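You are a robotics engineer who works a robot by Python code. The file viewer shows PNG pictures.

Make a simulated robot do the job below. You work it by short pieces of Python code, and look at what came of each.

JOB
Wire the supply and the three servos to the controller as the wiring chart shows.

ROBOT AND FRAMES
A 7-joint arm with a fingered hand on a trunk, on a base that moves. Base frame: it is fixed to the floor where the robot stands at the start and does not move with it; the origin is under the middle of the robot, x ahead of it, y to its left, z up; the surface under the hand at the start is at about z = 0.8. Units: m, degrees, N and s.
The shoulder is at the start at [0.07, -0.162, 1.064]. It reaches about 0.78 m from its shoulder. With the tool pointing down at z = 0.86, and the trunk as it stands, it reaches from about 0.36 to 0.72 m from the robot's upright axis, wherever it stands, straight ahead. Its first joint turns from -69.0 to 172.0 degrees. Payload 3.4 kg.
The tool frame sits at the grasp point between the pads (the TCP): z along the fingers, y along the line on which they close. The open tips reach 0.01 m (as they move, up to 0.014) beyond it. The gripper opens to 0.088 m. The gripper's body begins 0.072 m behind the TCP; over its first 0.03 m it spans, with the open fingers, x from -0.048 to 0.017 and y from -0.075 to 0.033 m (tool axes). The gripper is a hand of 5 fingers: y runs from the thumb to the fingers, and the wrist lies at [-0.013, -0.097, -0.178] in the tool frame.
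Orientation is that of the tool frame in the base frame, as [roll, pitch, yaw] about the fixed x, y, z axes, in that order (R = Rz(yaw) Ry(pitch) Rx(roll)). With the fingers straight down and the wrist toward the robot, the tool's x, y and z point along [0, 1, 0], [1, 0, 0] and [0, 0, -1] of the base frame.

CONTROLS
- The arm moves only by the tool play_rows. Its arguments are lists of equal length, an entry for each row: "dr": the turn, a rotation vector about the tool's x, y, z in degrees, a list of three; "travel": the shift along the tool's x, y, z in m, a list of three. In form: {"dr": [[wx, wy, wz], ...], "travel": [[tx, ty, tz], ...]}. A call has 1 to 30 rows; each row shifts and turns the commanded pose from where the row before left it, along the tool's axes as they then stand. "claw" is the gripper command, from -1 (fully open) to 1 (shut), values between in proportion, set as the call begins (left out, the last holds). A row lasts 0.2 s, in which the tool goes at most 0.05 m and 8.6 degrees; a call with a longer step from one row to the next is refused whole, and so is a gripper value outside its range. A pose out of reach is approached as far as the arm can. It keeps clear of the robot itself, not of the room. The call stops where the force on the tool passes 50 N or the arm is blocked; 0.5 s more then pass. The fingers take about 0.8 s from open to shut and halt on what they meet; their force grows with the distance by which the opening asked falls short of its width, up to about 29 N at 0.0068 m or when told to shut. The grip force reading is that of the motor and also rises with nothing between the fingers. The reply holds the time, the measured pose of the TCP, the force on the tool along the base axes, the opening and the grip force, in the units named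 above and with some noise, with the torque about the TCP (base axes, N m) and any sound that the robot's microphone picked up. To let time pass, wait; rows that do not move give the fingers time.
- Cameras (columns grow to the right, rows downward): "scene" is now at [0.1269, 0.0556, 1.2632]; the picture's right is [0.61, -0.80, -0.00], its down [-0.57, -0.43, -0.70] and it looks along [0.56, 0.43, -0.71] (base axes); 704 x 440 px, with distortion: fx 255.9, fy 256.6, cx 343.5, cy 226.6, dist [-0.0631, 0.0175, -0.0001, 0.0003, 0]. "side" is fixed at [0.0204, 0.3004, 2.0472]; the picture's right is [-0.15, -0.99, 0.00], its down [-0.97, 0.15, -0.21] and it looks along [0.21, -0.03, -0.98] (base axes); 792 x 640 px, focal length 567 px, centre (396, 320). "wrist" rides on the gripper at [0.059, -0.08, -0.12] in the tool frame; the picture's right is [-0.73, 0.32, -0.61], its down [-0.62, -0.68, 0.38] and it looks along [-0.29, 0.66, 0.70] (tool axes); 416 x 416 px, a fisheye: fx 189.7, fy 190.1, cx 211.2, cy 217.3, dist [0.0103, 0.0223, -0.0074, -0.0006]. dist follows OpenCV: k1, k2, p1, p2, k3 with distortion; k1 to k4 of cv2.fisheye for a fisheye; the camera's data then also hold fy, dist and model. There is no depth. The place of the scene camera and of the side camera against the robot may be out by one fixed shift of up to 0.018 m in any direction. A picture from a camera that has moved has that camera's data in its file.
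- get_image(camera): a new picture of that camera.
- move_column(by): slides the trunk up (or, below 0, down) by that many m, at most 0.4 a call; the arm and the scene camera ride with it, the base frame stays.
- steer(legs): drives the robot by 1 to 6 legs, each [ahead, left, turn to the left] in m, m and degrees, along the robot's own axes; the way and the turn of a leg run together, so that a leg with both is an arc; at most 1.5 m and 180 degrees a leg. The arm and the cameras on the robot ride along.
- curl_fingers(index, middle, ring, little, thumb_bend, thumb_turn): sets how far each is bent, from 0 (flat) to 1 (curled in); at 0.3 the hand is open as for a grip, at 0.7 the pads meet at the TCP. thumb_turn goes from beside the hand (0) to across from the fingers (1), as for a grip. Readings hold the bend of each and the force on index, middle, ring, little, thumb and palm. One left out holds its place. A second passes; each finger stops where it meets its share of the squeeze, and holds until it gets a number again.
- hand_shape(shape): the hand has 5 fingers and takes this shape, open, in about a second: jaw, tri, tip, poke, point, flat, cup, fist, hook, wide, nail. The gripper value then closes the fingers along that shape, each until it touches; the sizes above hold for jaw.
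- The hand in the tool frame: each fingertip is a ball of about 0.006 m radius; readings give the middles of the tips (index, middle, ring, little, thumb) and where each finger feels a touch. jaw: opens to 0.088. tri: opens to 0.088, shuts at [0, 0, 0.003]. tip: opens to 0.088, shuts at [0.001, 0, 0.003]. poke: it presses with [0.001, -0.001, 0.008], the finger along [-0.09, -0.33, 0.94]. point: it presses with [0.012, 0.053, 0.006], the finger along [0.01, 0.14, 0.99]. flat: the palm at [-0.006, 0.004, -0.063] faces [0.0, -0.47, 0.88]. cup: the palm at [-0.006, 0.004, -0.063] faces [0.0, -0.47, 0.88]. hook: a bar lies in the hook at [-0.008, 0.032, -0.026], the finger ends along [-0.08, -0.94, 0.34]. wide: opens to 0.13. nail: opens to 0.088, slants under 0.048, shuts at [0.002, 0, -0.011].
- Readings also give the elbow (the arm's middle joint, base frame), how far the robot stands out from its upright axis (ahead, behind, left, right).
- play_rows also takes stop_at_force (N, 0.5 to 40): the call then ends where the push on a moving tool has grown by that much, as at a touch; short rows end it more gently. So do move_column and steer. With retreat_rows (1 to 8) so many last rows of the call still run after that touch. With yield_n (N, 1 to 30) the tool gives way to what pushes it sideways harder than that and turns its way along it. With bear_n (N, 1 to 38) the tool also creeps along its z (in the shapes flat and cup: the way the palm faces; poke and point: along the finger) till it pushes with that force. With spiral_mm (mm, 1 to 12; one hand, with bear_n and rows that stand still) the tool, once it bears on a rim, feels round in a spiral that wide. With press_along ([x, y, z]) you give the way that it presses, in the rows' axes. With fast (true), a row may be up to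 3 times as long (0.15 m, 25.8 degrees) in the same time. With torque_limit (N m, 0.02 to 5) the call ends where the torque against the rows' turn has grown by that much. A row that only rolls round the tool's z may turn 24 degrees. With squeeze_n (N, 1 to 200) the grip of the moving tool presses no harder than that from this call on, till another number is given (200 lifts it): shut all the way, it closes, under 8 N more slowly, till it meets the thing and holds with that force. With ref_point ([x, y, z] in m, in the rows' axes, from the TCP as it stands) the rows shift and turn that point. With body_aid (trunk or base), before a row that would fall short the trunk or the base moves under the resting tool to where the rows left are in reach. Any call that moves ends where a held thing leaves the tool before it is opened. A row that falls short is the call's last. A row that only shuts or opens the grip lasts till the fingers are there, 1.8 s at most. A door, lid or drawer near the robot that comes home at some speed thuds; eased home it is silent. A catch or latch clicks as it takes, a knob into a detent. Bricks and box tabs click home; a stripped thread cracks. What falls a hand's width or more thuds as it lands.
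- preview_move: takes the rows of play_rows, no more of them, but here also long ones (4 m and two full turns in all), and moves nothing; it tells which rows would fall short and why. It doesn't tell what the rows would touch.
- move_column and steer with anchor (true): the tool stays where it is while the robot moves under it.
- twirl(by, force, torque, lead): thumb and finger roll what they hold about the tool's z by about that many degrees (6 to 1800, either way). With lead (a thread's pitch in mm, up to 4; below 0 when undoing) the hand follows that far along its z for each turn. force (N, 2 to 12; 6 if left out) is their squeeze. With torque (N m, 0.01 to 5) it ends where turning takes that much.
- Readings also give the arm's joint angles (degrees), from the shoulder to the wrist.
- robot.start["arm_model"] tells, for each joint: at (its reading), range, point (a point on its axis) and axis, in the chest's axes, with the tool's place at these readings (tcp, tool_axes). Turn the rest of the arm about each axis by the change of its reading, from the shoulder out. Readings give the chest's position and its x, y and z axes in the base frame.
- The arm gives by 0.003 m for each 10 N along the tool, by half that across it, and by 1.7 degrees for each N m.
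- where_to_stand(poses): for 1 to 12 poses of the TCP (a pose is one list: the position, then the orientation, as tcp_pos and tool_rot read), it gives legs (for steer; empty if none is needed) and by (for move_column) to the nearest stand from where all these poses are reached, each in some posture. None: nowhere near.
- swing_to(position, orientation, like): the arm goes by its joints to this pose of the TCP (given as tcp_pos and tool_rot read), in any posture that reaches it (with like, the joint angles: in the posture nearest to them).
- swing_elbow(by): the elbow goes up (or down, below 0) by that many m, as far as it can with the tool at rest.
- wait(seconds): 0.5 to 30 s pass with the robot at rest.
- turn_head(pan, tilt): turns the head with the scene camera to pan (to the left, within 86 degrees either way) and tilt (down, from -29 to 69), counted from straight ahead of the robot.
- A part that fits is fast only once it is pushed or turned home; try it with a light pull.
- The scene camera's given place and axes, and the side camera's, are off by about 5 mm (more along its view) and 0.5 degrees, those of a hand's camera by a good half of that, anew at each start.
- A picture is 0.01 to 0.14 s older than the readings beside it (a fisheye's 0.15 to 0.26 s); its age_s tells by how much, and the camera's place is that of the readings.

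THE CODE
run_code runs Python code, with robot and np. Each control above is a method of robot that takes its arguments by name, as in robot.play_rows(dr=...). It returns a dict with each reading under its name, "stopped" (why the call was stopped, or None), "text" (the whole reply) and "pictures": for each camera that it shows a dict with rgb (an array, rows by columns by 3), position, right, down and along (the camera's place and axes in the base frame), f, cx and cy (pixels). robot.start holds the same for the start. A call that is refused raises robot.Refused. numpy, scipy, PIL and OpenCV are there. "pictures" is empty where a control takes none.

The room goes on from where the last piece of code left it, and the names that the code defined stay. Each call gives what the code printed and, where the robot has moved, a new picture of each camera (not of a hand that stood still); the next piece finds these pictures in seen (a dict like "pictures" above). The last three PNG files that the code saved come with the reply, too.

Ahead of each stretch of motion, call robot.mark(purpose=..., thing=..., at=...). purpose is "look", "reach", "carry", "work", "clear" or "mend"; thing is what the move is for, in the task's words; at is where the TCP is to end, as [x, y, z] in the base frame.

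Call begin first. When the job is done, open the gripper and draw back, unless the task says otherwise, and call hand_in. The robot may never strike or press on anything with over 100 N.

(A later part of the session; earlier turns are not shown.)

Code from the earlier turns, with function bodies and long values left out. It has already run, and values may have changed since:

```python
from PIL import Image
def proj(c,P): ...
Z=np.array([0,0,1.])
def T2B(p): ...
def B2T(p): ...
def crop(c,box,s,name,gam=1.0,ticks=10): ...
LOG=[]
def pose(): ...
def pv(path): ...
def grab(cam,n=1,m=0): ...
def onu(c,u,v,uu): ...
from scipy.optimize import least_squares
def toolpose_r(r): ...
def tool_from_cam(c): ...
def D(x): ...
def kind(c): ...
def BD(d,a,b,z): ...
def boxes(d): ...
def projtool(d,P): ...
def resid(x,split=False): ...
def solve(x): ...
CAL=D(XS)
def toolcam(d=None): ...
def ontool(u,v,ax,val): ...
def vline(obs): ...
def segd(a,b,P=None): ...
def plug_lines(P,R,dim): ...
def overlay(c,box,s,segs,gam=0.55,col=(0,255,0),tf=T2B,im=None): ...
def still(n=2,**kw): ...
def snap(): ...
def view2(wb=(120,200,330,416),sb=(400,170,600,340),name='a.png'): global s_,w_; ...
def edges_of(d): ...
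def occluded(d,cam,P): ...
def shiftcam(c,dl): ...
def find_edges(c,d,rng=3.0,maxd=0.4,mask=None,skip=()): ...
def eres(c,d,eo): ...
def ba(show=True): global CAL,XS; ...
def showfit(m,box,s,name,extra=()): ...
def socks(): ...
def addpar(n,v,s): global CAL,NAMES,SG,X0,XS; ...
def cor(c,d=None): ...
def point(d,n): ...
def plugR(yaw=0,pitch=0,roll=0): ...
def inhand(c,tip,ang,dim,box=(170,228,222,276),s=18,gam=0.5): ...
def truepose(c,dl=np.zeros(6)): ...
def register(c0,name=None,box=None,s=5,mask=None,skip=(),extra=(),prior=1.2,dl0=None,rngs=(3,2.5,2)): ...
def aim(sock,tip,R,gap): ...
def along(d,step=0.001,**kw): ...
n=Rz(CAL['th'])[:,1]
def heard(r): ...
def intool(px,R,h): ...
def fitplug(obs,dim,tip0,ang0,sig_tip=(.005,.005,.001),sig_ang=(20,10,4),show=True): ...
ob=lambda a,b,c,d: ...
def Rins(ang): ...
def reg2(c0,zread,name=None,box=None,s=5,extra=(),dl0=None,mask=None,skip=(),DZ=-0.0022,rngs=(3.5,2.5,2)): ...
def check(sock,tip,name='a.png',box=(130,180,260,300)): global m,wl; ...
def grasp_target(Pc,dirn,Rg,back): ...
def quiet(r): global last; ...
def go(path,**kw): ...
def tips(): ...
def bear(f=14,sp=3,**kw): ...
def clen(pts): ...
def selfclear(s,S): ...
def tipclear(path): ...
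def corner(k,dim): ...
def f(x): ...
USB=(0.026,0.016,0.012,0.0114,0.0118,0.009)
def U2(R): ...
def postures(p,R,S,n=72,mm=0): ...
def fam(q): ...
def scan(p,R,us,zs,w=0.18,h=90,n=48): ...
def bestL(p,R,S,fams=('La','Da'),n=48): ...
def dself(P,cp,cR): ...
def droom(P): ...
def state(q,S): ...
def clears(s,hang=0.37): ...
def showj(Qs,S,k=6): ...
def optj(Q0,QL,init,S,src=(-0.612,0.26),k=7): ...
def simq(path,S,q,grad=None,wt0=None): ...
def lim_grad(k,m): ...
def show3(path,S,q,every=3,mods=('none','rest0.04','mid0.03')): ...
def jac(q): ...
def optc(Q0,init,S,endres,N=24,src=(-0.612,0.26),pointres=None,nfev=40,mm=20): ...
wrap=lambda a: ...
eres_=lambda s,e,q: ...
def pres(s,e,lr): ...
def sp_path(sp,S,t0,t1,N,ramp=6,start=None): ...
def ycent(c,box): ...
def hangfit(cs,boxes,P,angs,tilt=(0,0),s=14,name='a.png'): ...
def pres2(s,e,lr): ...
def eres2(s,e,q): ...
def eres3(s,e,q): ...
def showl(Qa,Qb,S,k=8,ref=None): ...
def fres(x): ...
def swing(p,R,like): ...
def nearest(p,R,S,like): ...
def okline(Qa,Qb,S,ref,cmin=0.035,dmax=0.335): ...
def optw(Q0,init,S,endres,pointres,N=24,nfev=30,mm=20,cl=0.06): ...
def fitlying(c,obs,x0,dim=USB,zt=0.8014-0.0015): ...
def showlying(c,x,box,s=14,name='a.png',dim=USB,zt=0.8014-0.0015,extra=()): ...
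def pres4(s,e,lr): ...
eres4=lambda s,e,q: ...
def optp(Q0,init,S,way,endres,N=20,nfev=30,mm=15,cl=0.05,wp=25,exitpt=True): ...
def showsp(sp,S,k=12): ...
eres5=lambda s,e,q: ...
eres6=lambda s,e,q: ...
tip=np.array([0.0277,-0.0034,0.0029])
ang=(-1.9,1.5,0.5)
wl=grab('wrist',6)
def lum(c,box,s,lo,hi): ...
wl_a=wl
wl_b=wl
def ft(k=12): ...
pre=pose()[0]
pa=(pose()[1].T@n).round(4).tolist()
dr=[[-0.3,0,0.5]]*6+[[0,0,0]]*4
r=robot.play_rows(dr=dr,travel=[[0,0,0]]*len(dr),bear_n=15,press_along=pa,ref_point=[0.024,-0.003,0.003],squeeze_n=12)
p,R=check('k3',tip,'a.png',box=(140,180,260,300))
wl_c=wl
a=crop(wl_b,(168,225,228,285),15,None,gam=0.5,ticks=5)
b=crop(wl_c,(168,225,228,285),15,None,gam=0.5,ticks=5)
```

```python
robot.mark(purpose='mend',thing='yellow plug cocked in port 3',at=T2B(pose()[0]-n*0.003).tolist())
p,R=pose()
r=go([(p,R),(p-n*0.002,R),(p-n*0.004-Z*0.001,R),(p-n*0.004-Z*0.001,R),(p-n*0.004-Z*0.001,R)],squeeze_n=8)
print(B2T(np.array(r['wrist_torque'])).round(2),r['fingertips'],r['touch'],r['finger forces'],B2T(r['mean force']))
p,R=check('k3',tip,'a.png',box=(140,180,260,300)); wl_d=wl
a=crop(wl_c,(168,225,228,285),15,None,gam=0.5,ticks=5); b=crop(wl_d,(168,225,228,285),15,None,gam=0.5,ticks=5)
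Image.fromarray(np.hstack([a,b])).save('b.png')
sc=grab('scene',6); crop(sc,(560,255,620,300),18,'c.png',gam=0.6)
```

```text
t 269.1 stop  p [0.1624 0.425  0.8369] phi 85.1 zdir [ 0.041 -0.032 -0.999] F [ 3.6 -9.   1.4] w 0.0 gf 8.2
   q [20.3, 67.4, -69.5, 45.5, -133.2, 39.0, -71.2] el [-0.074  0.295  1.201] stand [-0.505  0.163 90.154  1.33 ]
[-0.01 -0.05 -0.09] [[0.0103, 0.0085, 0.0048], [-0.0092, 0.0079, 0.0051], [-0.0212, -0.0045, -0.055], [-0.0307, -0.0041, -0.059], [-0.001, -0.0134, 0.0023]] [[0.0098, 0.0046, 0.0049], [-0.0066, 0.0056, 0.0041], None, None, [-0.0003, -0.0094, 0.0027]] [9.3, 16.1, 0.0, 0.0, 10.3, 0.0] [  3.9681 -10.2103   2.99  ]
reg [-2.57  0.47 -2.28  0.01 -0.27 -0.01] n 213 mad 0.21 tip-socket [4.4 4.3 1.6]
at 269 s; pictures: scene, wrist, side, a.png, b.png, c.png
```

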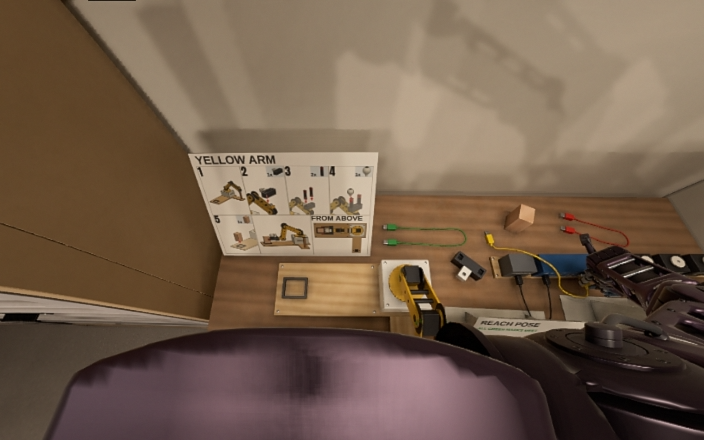

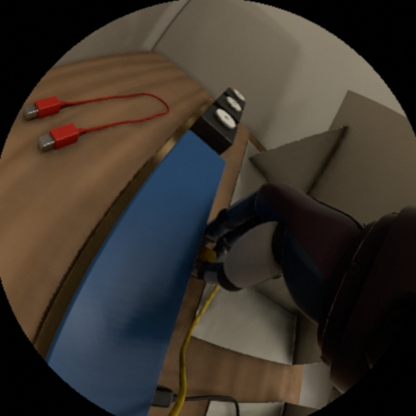

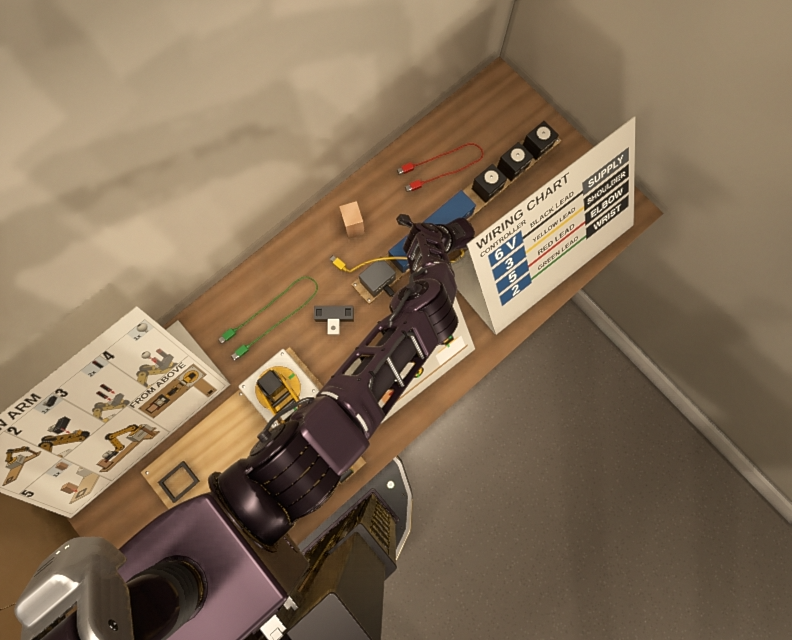

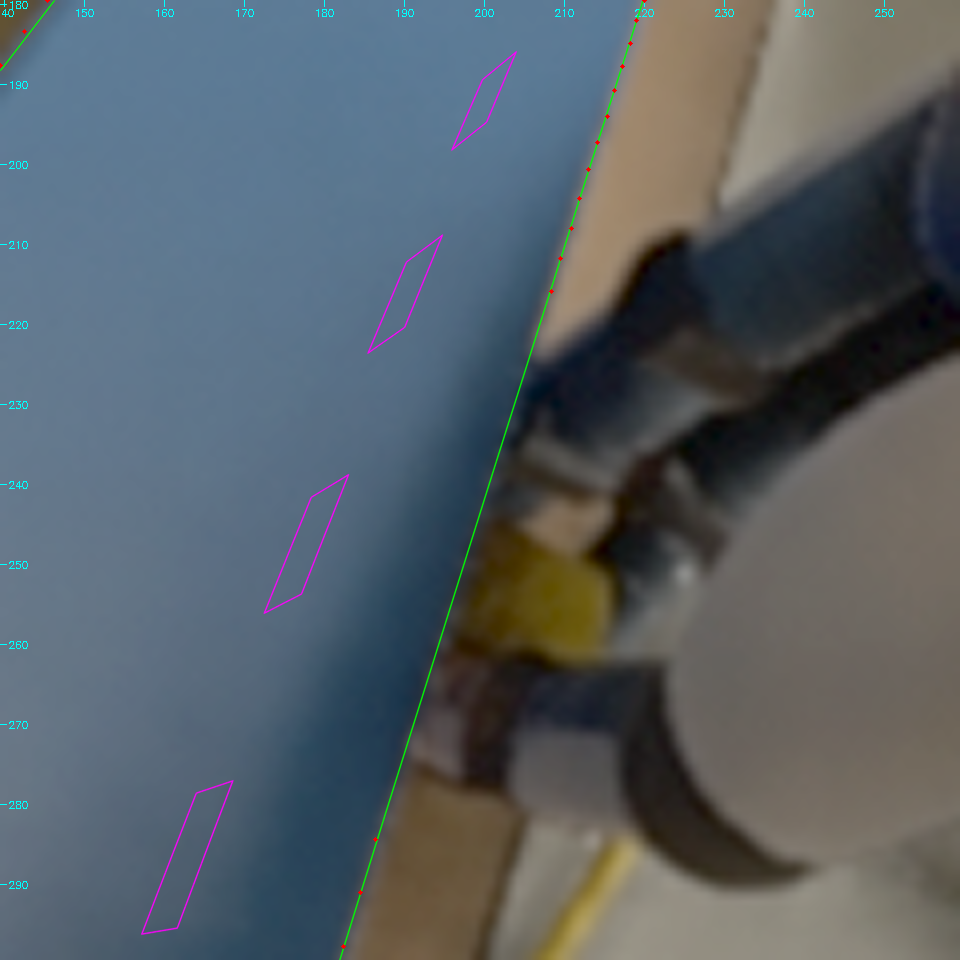

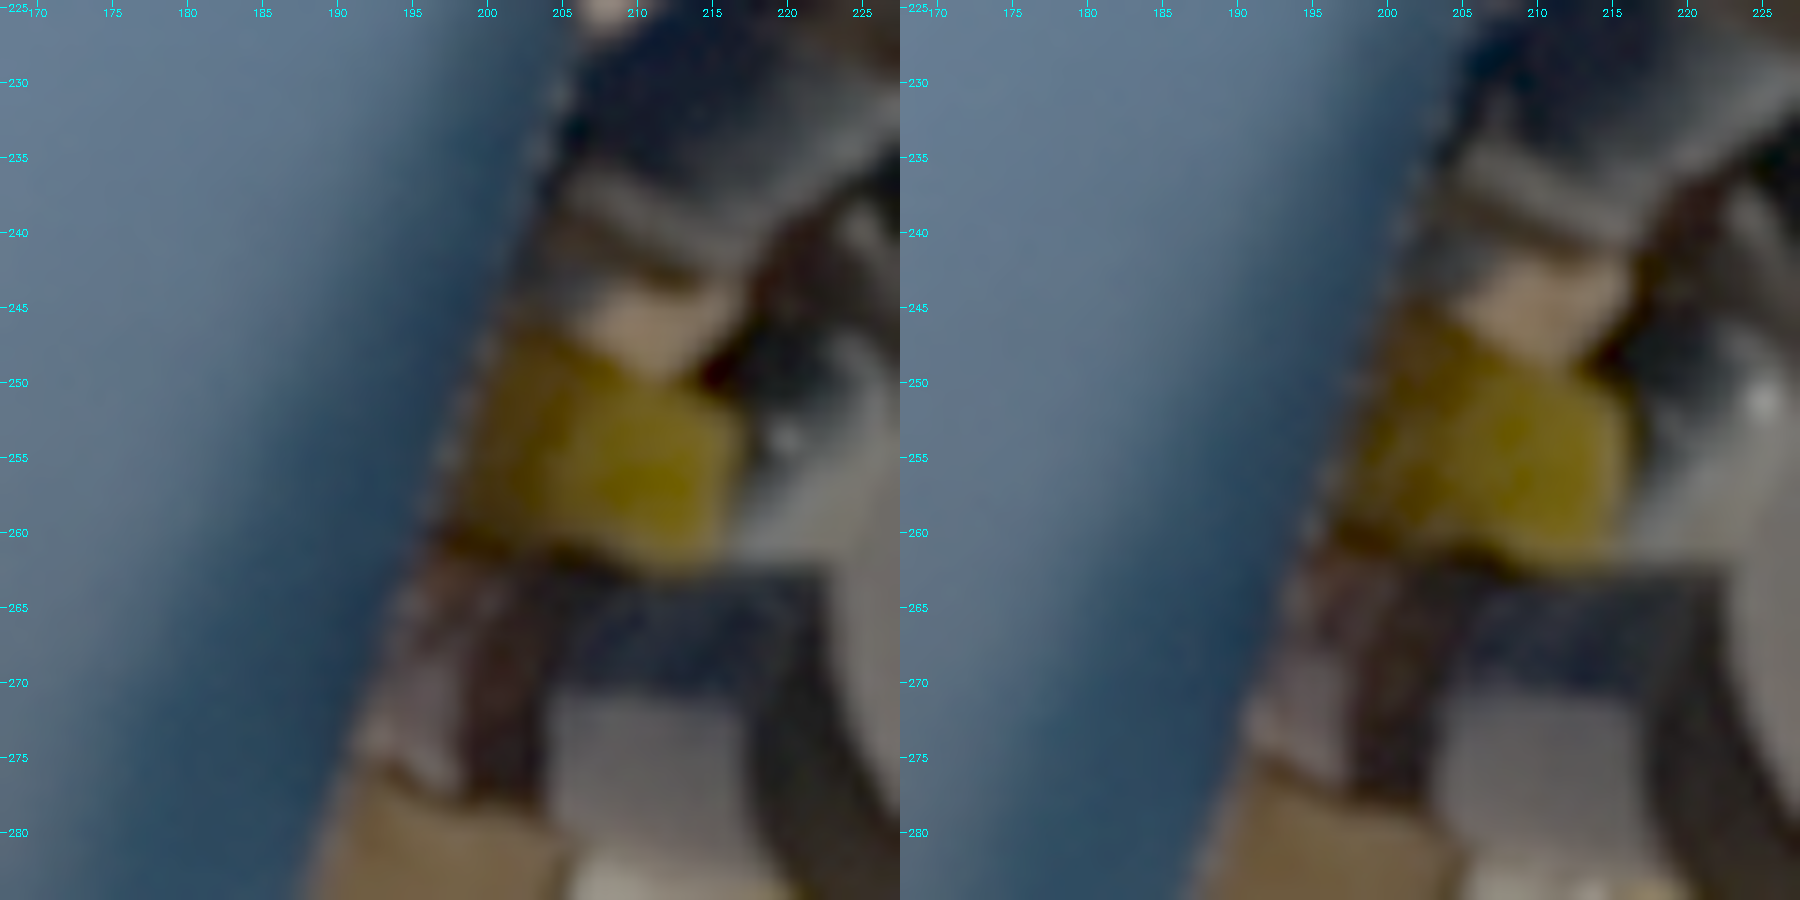

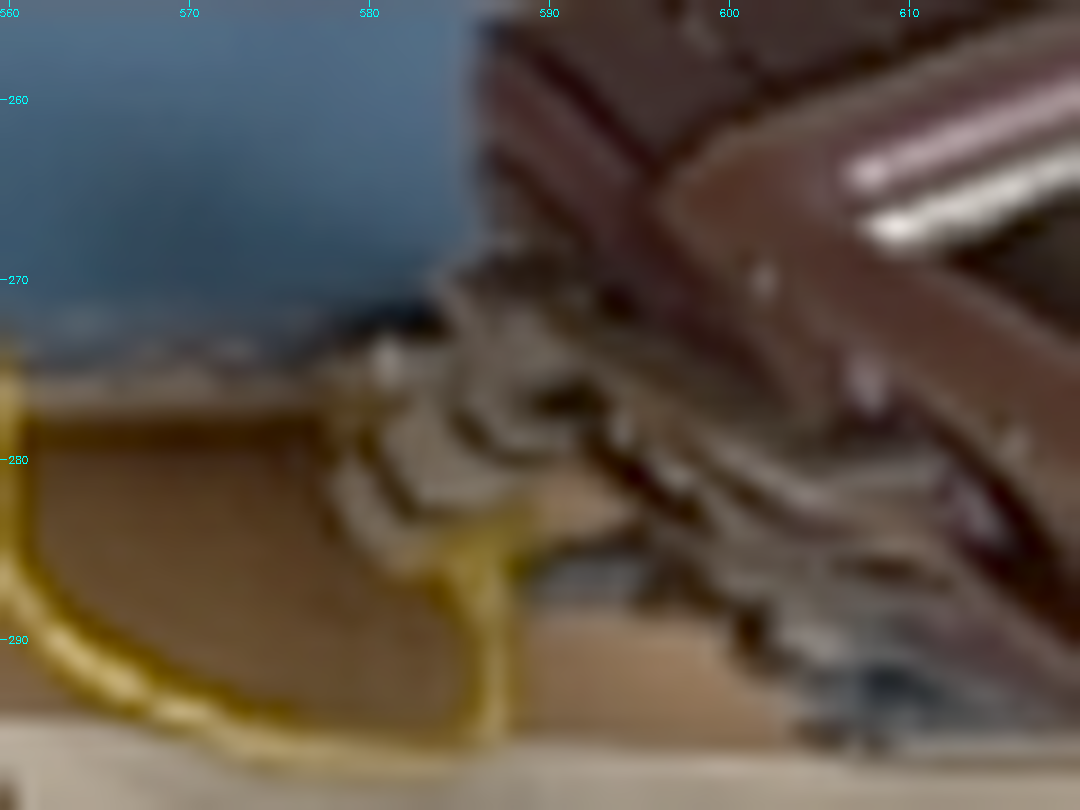

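```python
t_=toolcam()
def linedist(A,B,q):
    a,b=proj(t_,np.array([A,B])); d=(b-a)/np.linalg.norm(b-a); return d[0]*(q[1]-a[1])-d[1]*(q[0]-a[0])
L_,W_,H_=USB[:3]
def P_(x,k): return x[:3]+(np.array([k[0]*L_/2,k[1]*(W_/2-0.0004),k[2]*(H_/2-0.0004)])-[L_/2+USB[3],0,0])@plugR(*x[3:]).T
def fitedges(E,x0,sg,extra=None):
    def f(x):
        r=[linedist(P_(x,a),P_(x,b),q)/0.5 for a,b,q in E]
        return np.r_[r,(x-x0)/sg,extra(x) if extra else []]
    s=least_squares(f,x0,x_scale=sg); e=np.sqrt(np.diag(np.linalg.inv(s.jac.T@s.jac))); print(s.x[:3].round(4),s.x[3:].round(1),'+-',(e*[1e3,1e3,1e3,1,1,1]).round(1),'cost %.1f'%s.cost,s.fun[:len(E)].round(1)); return s.x
far=((-1,-1,1),(1,-1,1)); rear=((-1,-1,1),(-1,1,1)); near=((-1,1,1),(1,1,1))
E0=[(*far,(198,239.7)),(*far,(211,249)),(*rear,(219.5,257)),(*rear,(217.5,264)),(*near,(190,255)),(*near,(197,260))]
x0=np.r_[tip,ang]; sg=np.array([.005,.005,.001,20,2,2])
xa=fitedges(E0,x0,sg)
E1=[(*far,(202,244.3)),(*far,(211,248.7)),(*rear,(216.2,254)),(*rear,(215,261)),(*near,(197,259.8))]
for pit in (-20,-10,0,10,20):
    x0=np.r_[0.03,-0.005,0.004-0.03*np.sin(np.radians(pit)),-5,pit,0]; xb=fitedges(E1,x0,np.array([.01,.01,.002,20,.5,5]))
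    print('   tip-socket',((p+R@xb[:3]-point(CAL,'k3'))*1000).round(1),'dir',(R@plugR(*xb[3:])[:,0]).round(2))
```

```text
[ 0.0263 -0.0037  0.0027] [-3.4  1.2 -0.5] +- [1.  0.9 1.  2.4 1.9 1.6] cost 0.6 [ 0.5  0.3  0.1 -0.1  0.  -0.7]
[ 0.0265 -0.0028  0.0144] [ -4.  -20.    3.1] +- [1.2 1.9 1.9 3.3 0.5 3.2] cost 1.2 [ 0.4 -0.6  0.8 -0.8  0.2]
   tip-socket [ 5.4  2.7 -9.7] dir [ 0.03  0.93 -0.37]
[ 0.0282 -0.0046  0.0094] [ -7.  -10.    3.2] +- [1.2 1.8 1.9 3.1 0.5 3.1] cost 0.4 [-0.1 -0.2  0.3 -0.3  0.2]
   tip-socket [ 3.5  4.7 -5. ] dir [-0.03  0.98 -0.21]
[ 0.0284 -0.0065  0.0044] [-10.4   0.    2.6] +- [1.3 1.7 1.9 3.  0.5 2.9] cost 0.4 [-0.5  0.2 -0.1  0.1  0.3]
   tip-socket [ 1.5  5.2 -0. ] dir [-0.1   0.99 -0.04]
[ 0.0271 -0.0084 -0.0007] [-14.6  10.    1.6] +- [1.3 1.6 1.9 2.9 0.5 2.8] cost 1.3 [-1.   0.5 -0.5  0.5  0.4]
   tip-socket [-0.8  4.2  5. ] dir [-0.17  0.98  0.13]
[ 0.0242 -0.0104 -0.0055] [-19.6  20.    0.6] +- [1.3 1.5 1.9 2.7 0.5 2.7] cost 3.1 [-1.4  0.8 -1.   0.9  0.6]
   tip-socket [-3.2  1.7  9.8] dir [-0.25  0.92  0.3 ]
at 269 s; pictures: none, as the robot has not moved
```

```python
prev=None
for r in LOG:
    if r['clock']==prev: continue
    prev=r['clock']; P=B2T(r['tcp_pos'])
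    if r['clock']<150 and P[2]<0.86 and 0.38<P[1]<0.46:
        print(r['clock'],P.round(4),B2T(r['wrist_force']).round(1),B2T(np.array(r['wrist_torque'])).round(2),r['width'],r['finger_force'],r['stopped'],heard(r),r.get('the tool went since the first touch'))
```

```text
50.9 [0.0524 0.4158 0.8342] [ 0.3 -0.8  0.9] [ 0.01 -0.03 -0.01] 0.0093 20.2 None [] None
52.6 [0.0518 0.423  0.8376] [-0.8 -0.8 -0.1] [ 0.01 -0.06  0.  ] 0.0085 29.2 stopped in row 6: the force on the tool changed by as much as was asked; the commanded pose now lies on the row's line, as far along as the tool got [] None
58.3 [0.0518 0.4279 0.8378] [-0.9 -3.5  0.8] [ 0.02  0.02 -0.01] 0.0084 28.6 stopped in row 5: it sank and bears again, or is held from two sides; the commanded pose is now the measured one ['heard: snap'] [0.0047, 0.0023, 0.0009]
59.9 [0.0516 0.4295 0.8372] [ -1.5 -10.1   0.6] [-0.02  0.    0.01] 0.0083 28.3 None [] None
61.1 [0.0523 0.4315 0.8378] [ -1.7 -14.5   1.7] [-0.03  0.04 -0.02] 0.0082 28.5 None [] None
62.5 [0.051  0.4281 0.8387] [-2.4 -1.2  2.1] [-0.01 -0.    0.11] 0.0083 28.8 None [] None
63.6 [0.0515 0.4282 0.839 ] [-2.7  3.8  0.4] [-0.03  0.02  0.06] 0.0084 29.6 None [] None
65.8 [-0.0151  0.394   0.8332] [ 0.1 -0.3  0.4] [-0.02  0.01 -0.02] 0.0265 0.0 None [] None
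68.1 [-0.0198  0.3981  0.8095] [-0.2  0.5  2. ] [-0.02 -0.05  0.01] 0.0264 0.0 stopped in row 8: the force on the tool changed by as much as was asked; the commanded pose now lies on the row's line, as far along as the tool got [] None
68.7 [-0.0189  0.3949  0.8122] [-0.4 -0.   0.3] [ 0.01 -0.02  0.  ] 0.0263 0.0 None [] None
70.2 [-0.0189  0.3949  0.8122] [ 0.8 -0.4 -0.1] [0.03 0.01 0.02] 0.0081 25.2 None [] None
71.2 [-0.0189  0.3951  0.8123] [-0.4 -0.4  0.1] [-0.    0.04  0.  ] 0.0083 9.0 None [] None
72.1 [-0.0188  0.3949  0.8124] [0.2 0.6 0.4] [-0.   -0.02  0.02] 0.0086 13.5 None [] None
73.0 [-0.0189  0.395   0.8123] [ 0.3  0.1 -0.3] [0.03 0.01 0.01] 0.0084 14.4 None [] None
75.1 [-0.0251  0.3988  0.8376] [-0.7  1.  -0.4] [-0.02 -0.01  0.02] 0.0084 17.6 None [] None
77.7 [-0.0255  0.4202  0.8373] [-0.2 -1.5  0.7] [-0.01 -0.03 -0.02] 0.0079 21.8 stopped in row 10: the force on the tool changed by as much as was asked; the commanded pose now lies on the row's line, as far along as the tool got [] None
94.8 [-0.0223  0.4242  0.8377] [-2.3 -2.8 -3.3] [ 0.01 -0.04  0.05] 0.0072 22.3 None [] [0.0037, 0.0003, 0.0021]
95.7 [-0.0238  0.4248  0.8387] [ 0.6 -3.   0.5] [ 0.01 -0.03 -0.01] 0.0072 21.6 None [] None
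98.0 [-0.0232  0.4263  0.8367] [ 0.6 -8.3  0.2] [ 0.02  0.03 -0.05] 0.0072 21.9 stopped in row 7: the force on the tool changed by as much as was asked; the commanded pose now lies on the row's line, as far along as the tool got [] None
99.7 [-0.0236  0.4013  0.8365] [-0.5 -0.6 -0.2] [0. 0. 0.] 0.0072 21.8 None [] None
102.8 [-0.0238  0.4014  0.8365] [-0.2 -0.5  0.7] [0.03 0.01 0.03] 0.0084 14.0 None [] None
105.4 [-0.0243  0.4228  0.8392] [ 1.5 -0.5 -0.5] [ 0.01 -0.03 -0.02] 0.0084 14.7 stopped in row 10: the force on the tool changed by as much as was asked; the commanded pose now lies on the row's line, as far along as the tool got [] None
108.1 [-0.0242  0.4297  0.8392] [-2.  -0.6 -0.4] [-0.05  0.02  0.01] 0.0069 14.8 stopped in row 11: the force on the tool changed by as much as was asked; the commanded pose now lies on the row's line, as far along as the tool got [] None
109.4 [-0.0241  0.4277  0.8394] [-2.4  4.4 -0.3] [ 0.02 -0.01  0.09] 0.0068 14.9 None [] None
113.2 [-0.022   0.4181  0.8249] [ 0.9 -0.7 -1.4] [-0.03 -0.01  0.01] 0.0234 0.1 None [] None
114.9 [-0.0231  0.4166  0.8107] [ 0.3  0.1 -0.8] [0.   0.02 0.  ] 0.0235 0.0 stopped in row 5: the force on the tool  [] None
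116.5 [-0.0233  0.4166  0.8107] [0.7 0.7 0. ] [ 0.02  0.03 -0.03] 0.0087 12.1 None [] None
120.0 [-0.0242  0.4047  0.837 ] [ 0.1 -0.2 -1.2] [-0.01 -0.02 -0.01] 0.0055 23.8  [] None
122.5 [-0.0228  0.4228  0.835 ] [-1.3 -0.8  0.8] [ 0.03 -0.02  0.05] 0.0054 23.9 stopped in row 10: the force on the tool [] None
136.4 [-0.0246  0.4303  0.837 ] [-0.8 -5.4  0.9] [-0.    0.01  0.01] 0.0054 28.7 stopped in row 5: it sank and bears agai ['heard: snap'] [0.0044, 0.006, 0.0009]
137.0 [-0.0252  0.4297  0.8381] [-0.7 -1.6 -0.3] [-0.02 -0.02  0.03] 0.0054 29.3  [] None
138.3 [-0.0253  0.4299  0.8379] [ 0.1 -0.8 -0.6] [ 0.01  0.01 -0.02] 0.0264 0.1 None [] None
at 269 s; pictures: none, as the robot has not moved
```

```python
pre=pose()[0]; pa=(pose()[1].T@n).round(4).tolist()
try:
    r=robot.play_rows(dr=[[0,0,0]]*8,travel=[[0,0,0]]*8,bear_n=3,press_along=pa,yield_n=1); quiet(r)
except robot.Refused as e:
    print('refused',e)
    r=robot.play_rows(dr=[[0,0,0]]*6,travel=[[0,0,0]]*6,bear_n=3,press_along=pa); quiet(r)
print(heard(r),((pose()[0]-pre)*1000).round(1),B2T(np.array(r['wrist_torque'])).round(2),r['fingertips'],r['touch'],r['finger forces'],B2T(r['mean force']))
p,R=check('k3',tip,'a.png',box=(140,180,260,300)); wl_e=wl
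a=crop(wl_d,(168,225,228,285),15,None,gam=0.5,ticks=5); b=crop(wl_e,(168,225,228,285),15,None,gam=0.5,ticks=5)
Image.fromarray(np.hstack([a,b])).save('b.png')
```

```text
t 270.9 stop  p [0.1624 0.4234 0.8379] phi 85.1 zdir [ 0.034 -0.029 -0.999] F [ 0.7 -2.6  0. ] w 0.0002 gf 7.3
   q [19.8, 67.9, -69.4, 45.9, -132.7, 38.3, -71.3] el [-0.077  0.296  1.2  ] stand [-0.506  0.166 90.146  1.331]
[] [-0.  -1.5  1. ] [-0.01 -0.04 -0.07] [[0.0103, 0.007, 0.0054], [-0.0083, 0.0069, 0.0038], [-0.0212, -0.0045, -0.055], [-0.0307, -0.0041, -0.059], [0.0004, -0.0138, 0.0027]] [[0.0091, 0.0042, 0.0055], [-0.0067, 0.0054, 0.0039], None, None, [0.0002, -0.0096, 0.0034]] [8.6, 12.1, 0.0, 0.1, 11.3, 0.0] [ 2.0155 -4.8589  1.32  ]
reg [-2.55 -0.29 -2.15  0.03 -0.24  0.05] n 201 mad 0.22 tip-socket [5.4 3.8 2.6]
at 271 s; pictures: scene, wrist, side, a.png, b.png
```

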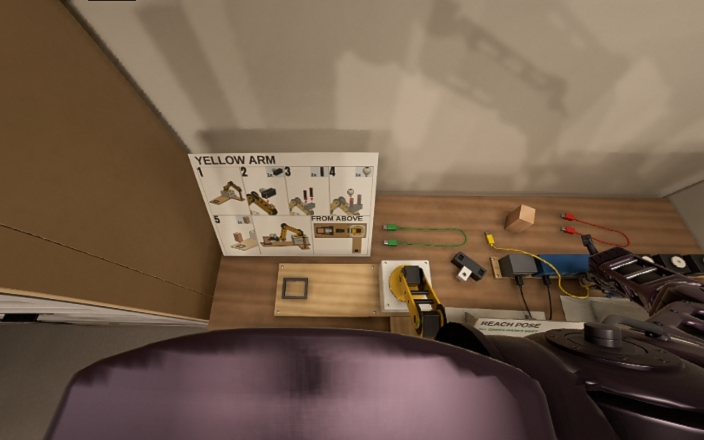

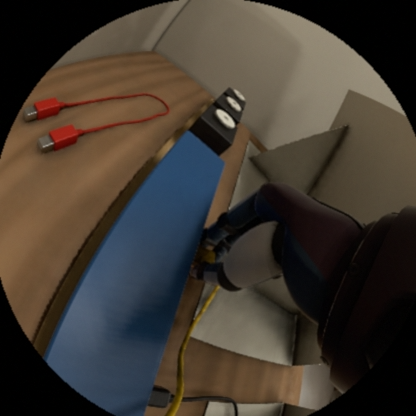

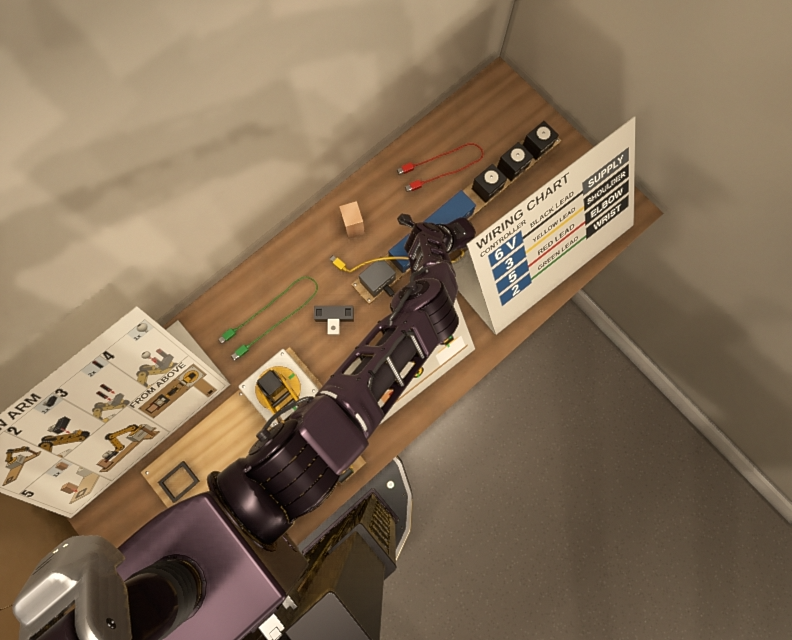

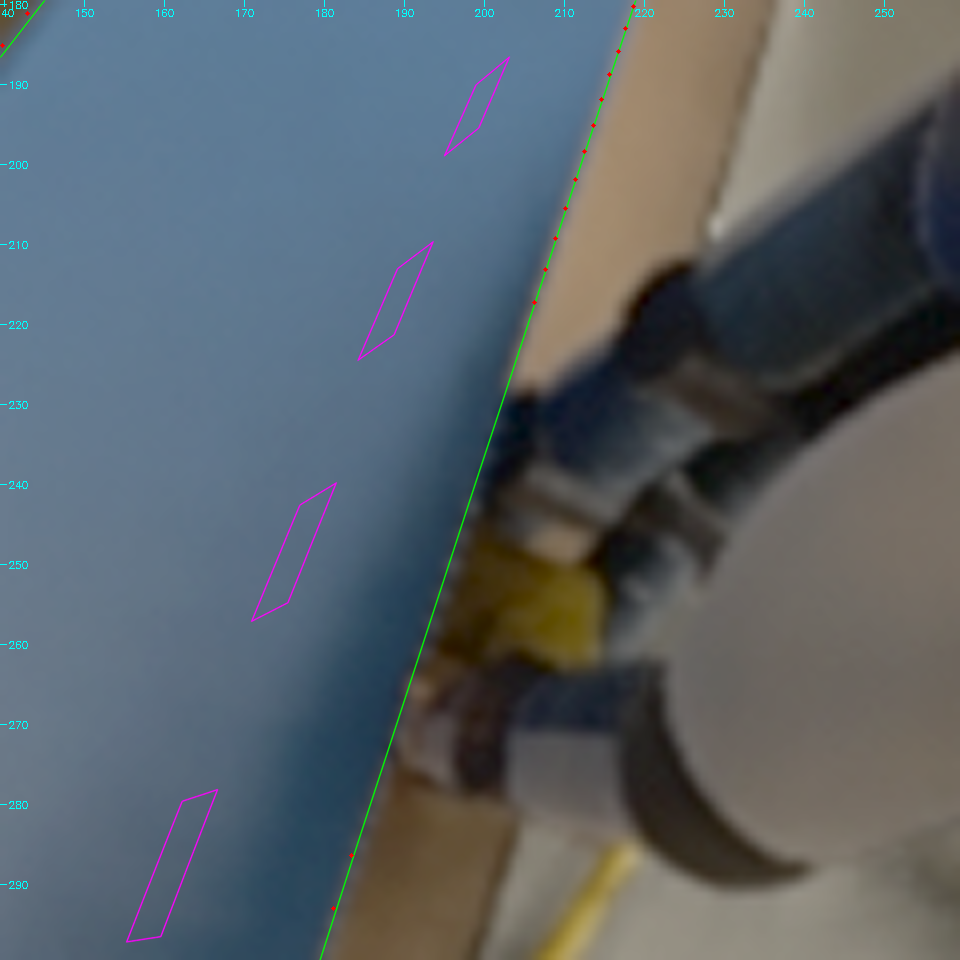

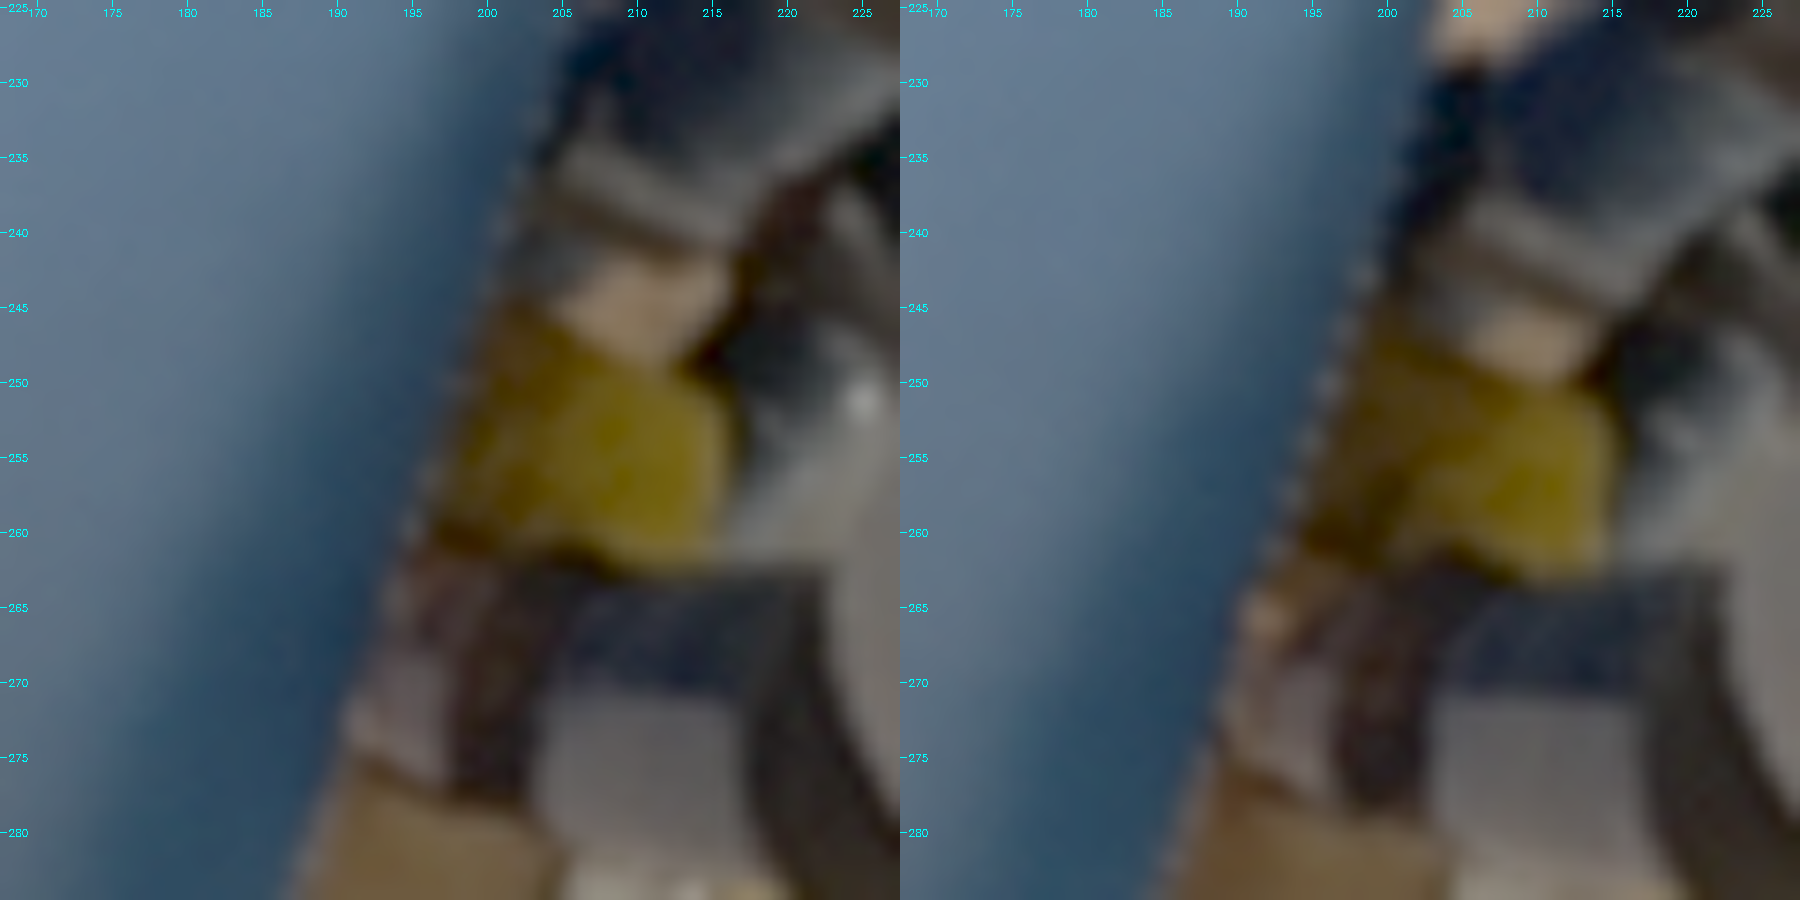

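```python
p,R=pose()
r=go([(p,R),(p,R),(p,R),(p-n*0.001,R),(p-n*0.002,R),(p-n*0.002,R)],claw=0.3)
print(r['fingertips'],r['touch'],r['finger forces'])
p,R=check('k3',tip,'a.png',box=(140,180,260,300)); wl_f=wl
a=crop(wl_e,(168,225,228,285),15,None,gam=0.5,ticks=5); b=crop(wl_f,(168,225,228,285),15,None,gam=0.5,ticks=5)
Image.fromarray(np.hstack([a,b])).save('b.png')
sc=grab('scene',6); crop(sc,(560,255,620,300),18,'c.png',gam=0.6)
```

```text
t 272.7 stop  p [0.1627 0.4247 0.8367] phi 85.4 zdir [ 0.035 -0.024 -0.999] F [-0.2 -0.3 -0.4] w 0.032 gf 0.0
   q [19.6, 68.0, -69.4, 45.9, -132.6, 37.9, -71.3] el [-0.07   0.293  1.201] stand [-0.506  0.166 90.141  1.331]
Traceback (most recent call last):
  File "code167", line 3, in <module>
    print(r['fingertips'],r['touch'],r['finger forces'])
                          ~^^^^^^^^^
KeyError: 'touch'
at 273 s; pictures: scene, wrist, side
```

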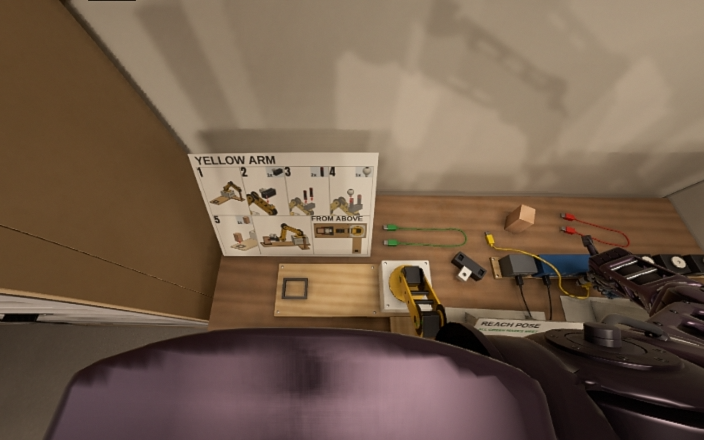

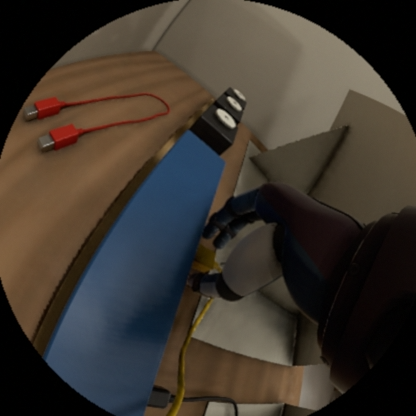

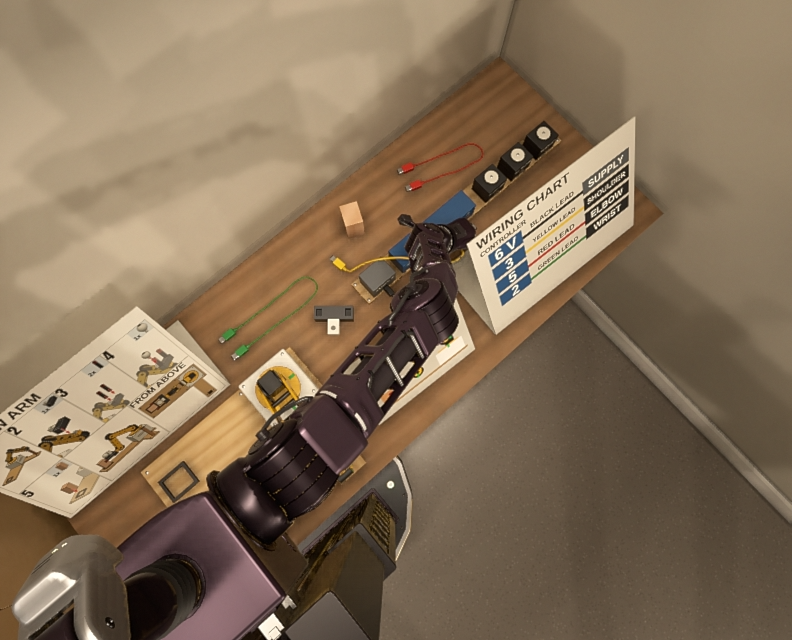

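```python
print(last['fingertips'],last['finger forces'],heard(last))
p,R=check('k3',tip,'a.png',box=(140,180,260,300)); wl_f=wl
a=crop(wl_e,(168,230,228,290),15,None,gam=0.5,ticks=5); b=crop(wl_f,(168,230,228,290),15,None,gam=0.5,ticks=5)
Image.fromarray(np.hstack([a,b])).save('b.png')
sc=grab('scene',6); crop(sc,(560,255,620,300),18,'c.png',gam=0.6)
```

```text
[[0.0066, 0.022, 0.0027], [-0.0084, 0.0207, 0.0042], [-0.0209, -0.0057, -0.0474], [-0.0304, -0.0062, -0.0517], [0.0001, -0.0218, 0.0017]] [0.0, 0.1, 0.0, 0.0, 0.0, 0.0] []
reg [-2.4   0.83 -2.53  0.04 -0.31  0.15] n 200 mad 0.21 tip-socket [5.4 3.7 1.8]
at 273 s; pictures: a.png, b.png, c.png
```

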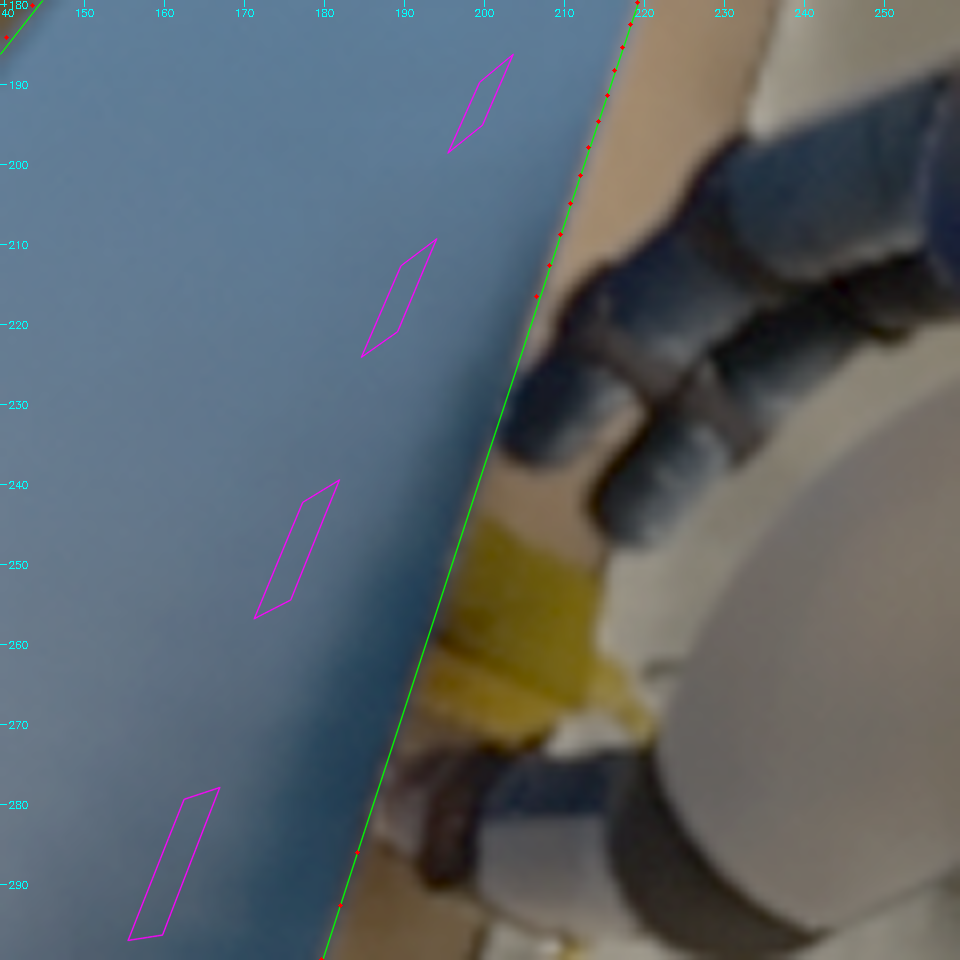

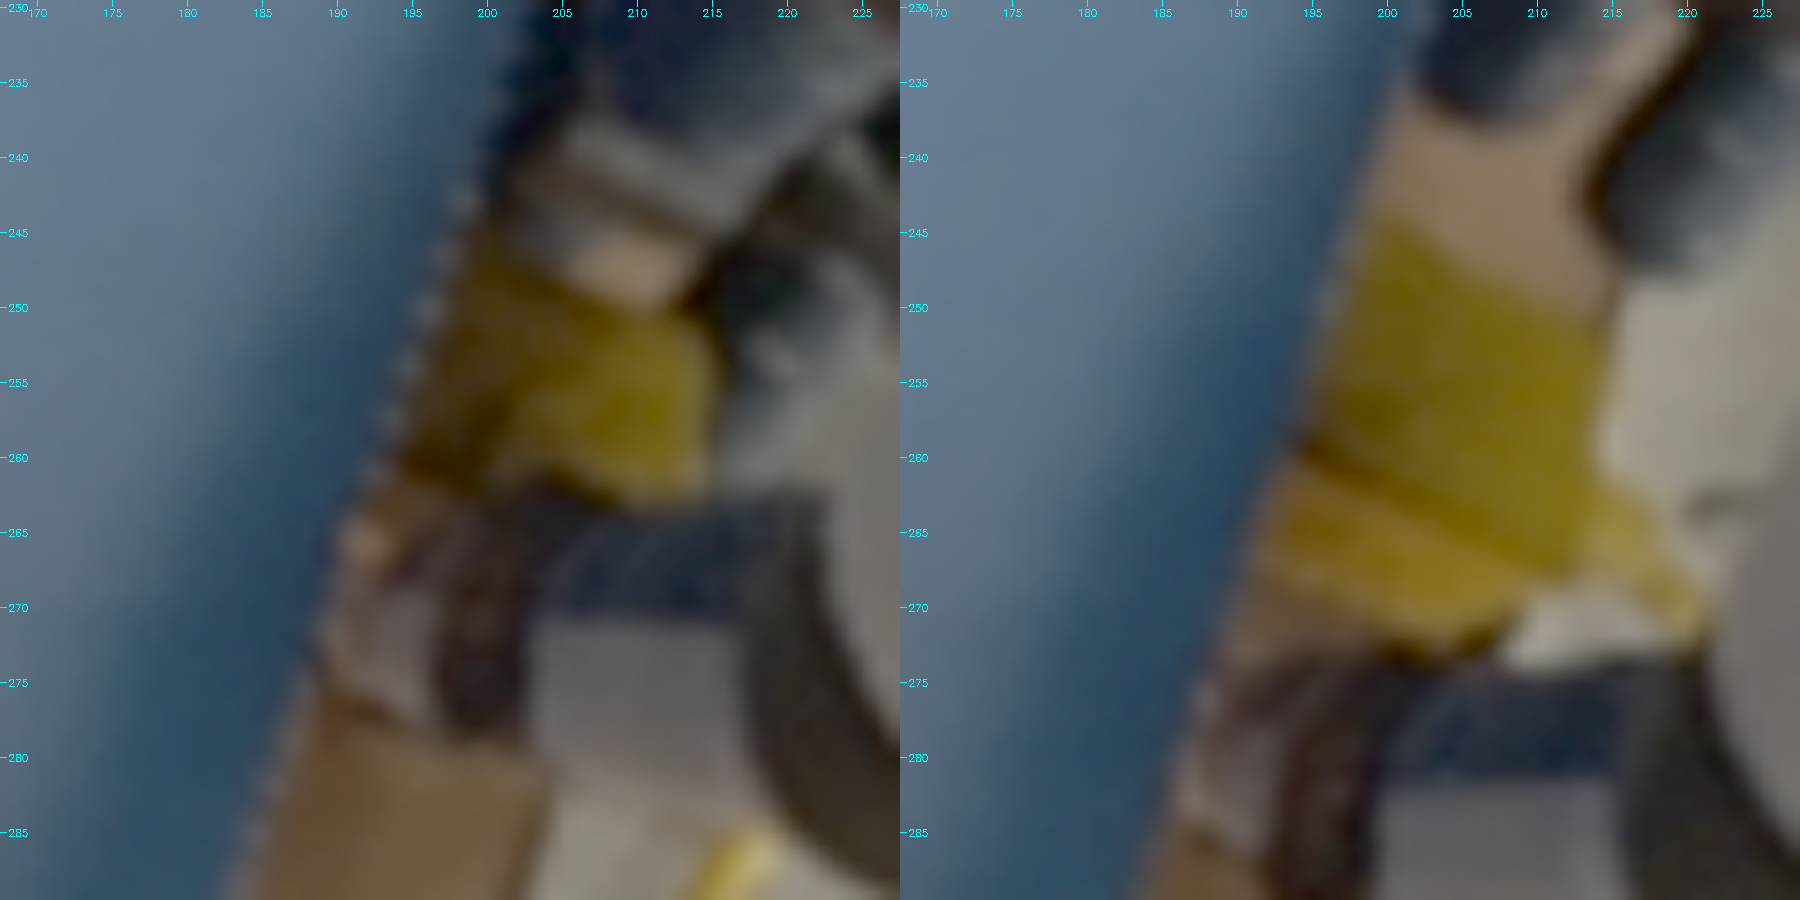

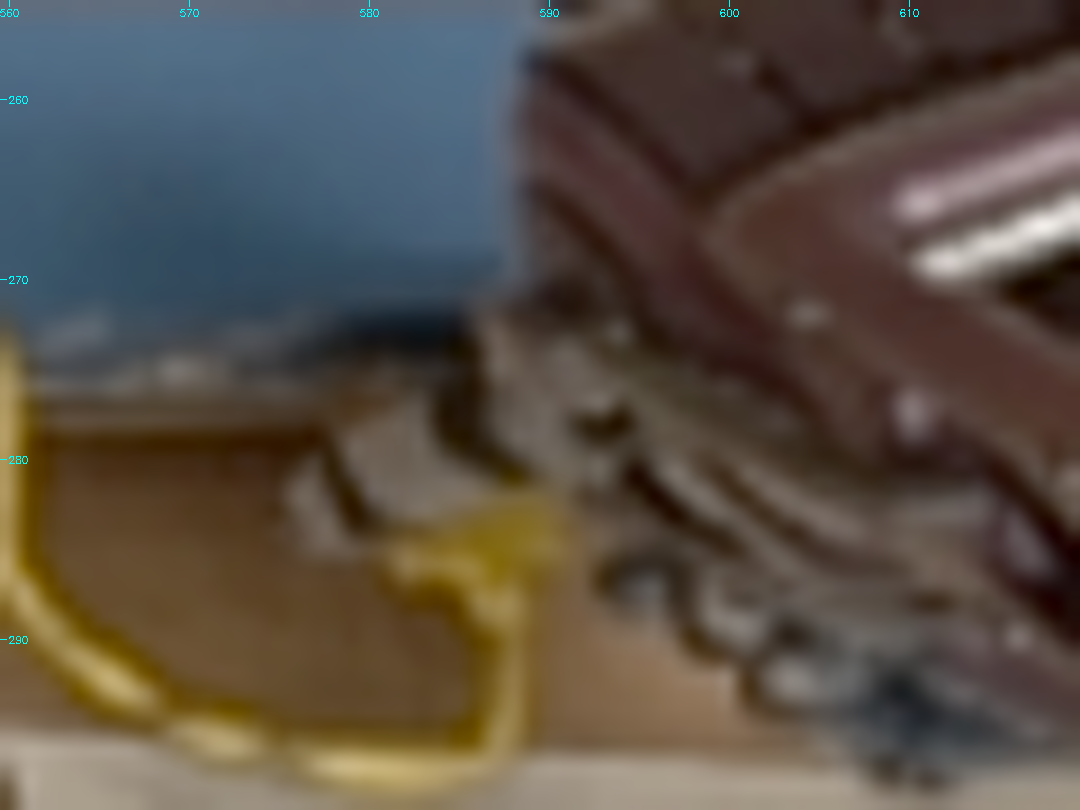

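```python
nb=((-1,1,-1),(1,1,-1)); rv=((-1,1,1),(-1,1,-1))
E1=[(*far,(199.5,244.0)),(*far,(207,248)),(*far,(214,250.8)),(*rear,(214.9,253)),(*rear,(213.7,260)),(*rear,(212.4,267)),(*near,(194.7,259.8)),(*near,(203,263.7)),(*near,(211,267.8)),(*nb,(192.5,267.3)),(*nb,(199,270.8)),(*rv,(208.5,270.5))]
def insock(x,dz=0.001):
    P=p+R@x[:3]-point(CAL,'k3'); return [P[2]/dz]
x0=np.r_[0.03,-0.005,0.004,-5,0,0]
xb=fitedges(E1,x0,np.array([.01,.01,.01,20,10,4]),insock)
print('   tip-socket',((p+R@xb[:3]-point(CAL,'k3'))*1000).round(1),'dir',(R@plugR(*xb[3:])[:,0]).round(3))
xc=fitedges(E1,x0,np.array([.01,.01,.01,20,10,10]))
print('   tip-socket',((p+R@xc[:3]-point(CAL,'k3'))*1000).round(1),'dir',(R@plugR(*xc[3:])[:,0]).round(3))
im=inhand(wl_f,xb[:3],xb[3:],USB,box=(165,225,228,285),s=16,gam=0.5); Image.fromarray(im).save('a.png')
Image.fromarray(lum(wl_f,(165,225,228,285),16,20,130)).save('b.png')
```

```text
[ 0.032  -0.009   0.0042] [-6.9 -8.3  6.1] +- [0.8 1.  1.  1.9 3.3 1.5] cost 2.9 [-0.1 -0.4  0.9  0.3 -0.1 -0.2  0.4  0.4 -0.2 -0.  -1.   0. ]
   tip-socket [0.2 8.4 0.2] dir [-0.032  0.985 -0.172]
[ 0.0327 -0.0099  0.0024] [-7.3 -6.8  7.1] +- [1.2 1.6 2.9 2.1 4.4 1.6] cost 1.5 [-0.3 -0.5  0.9  0.  -0.1  0.   0.2  0.3 -0.3  0.3 -0.6  0.1]
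   tip-socket [-0.7  9.2  1.9] dir [-0.041  0.988 -0.147]
at 273 s; pictures: a.png, b.png
```

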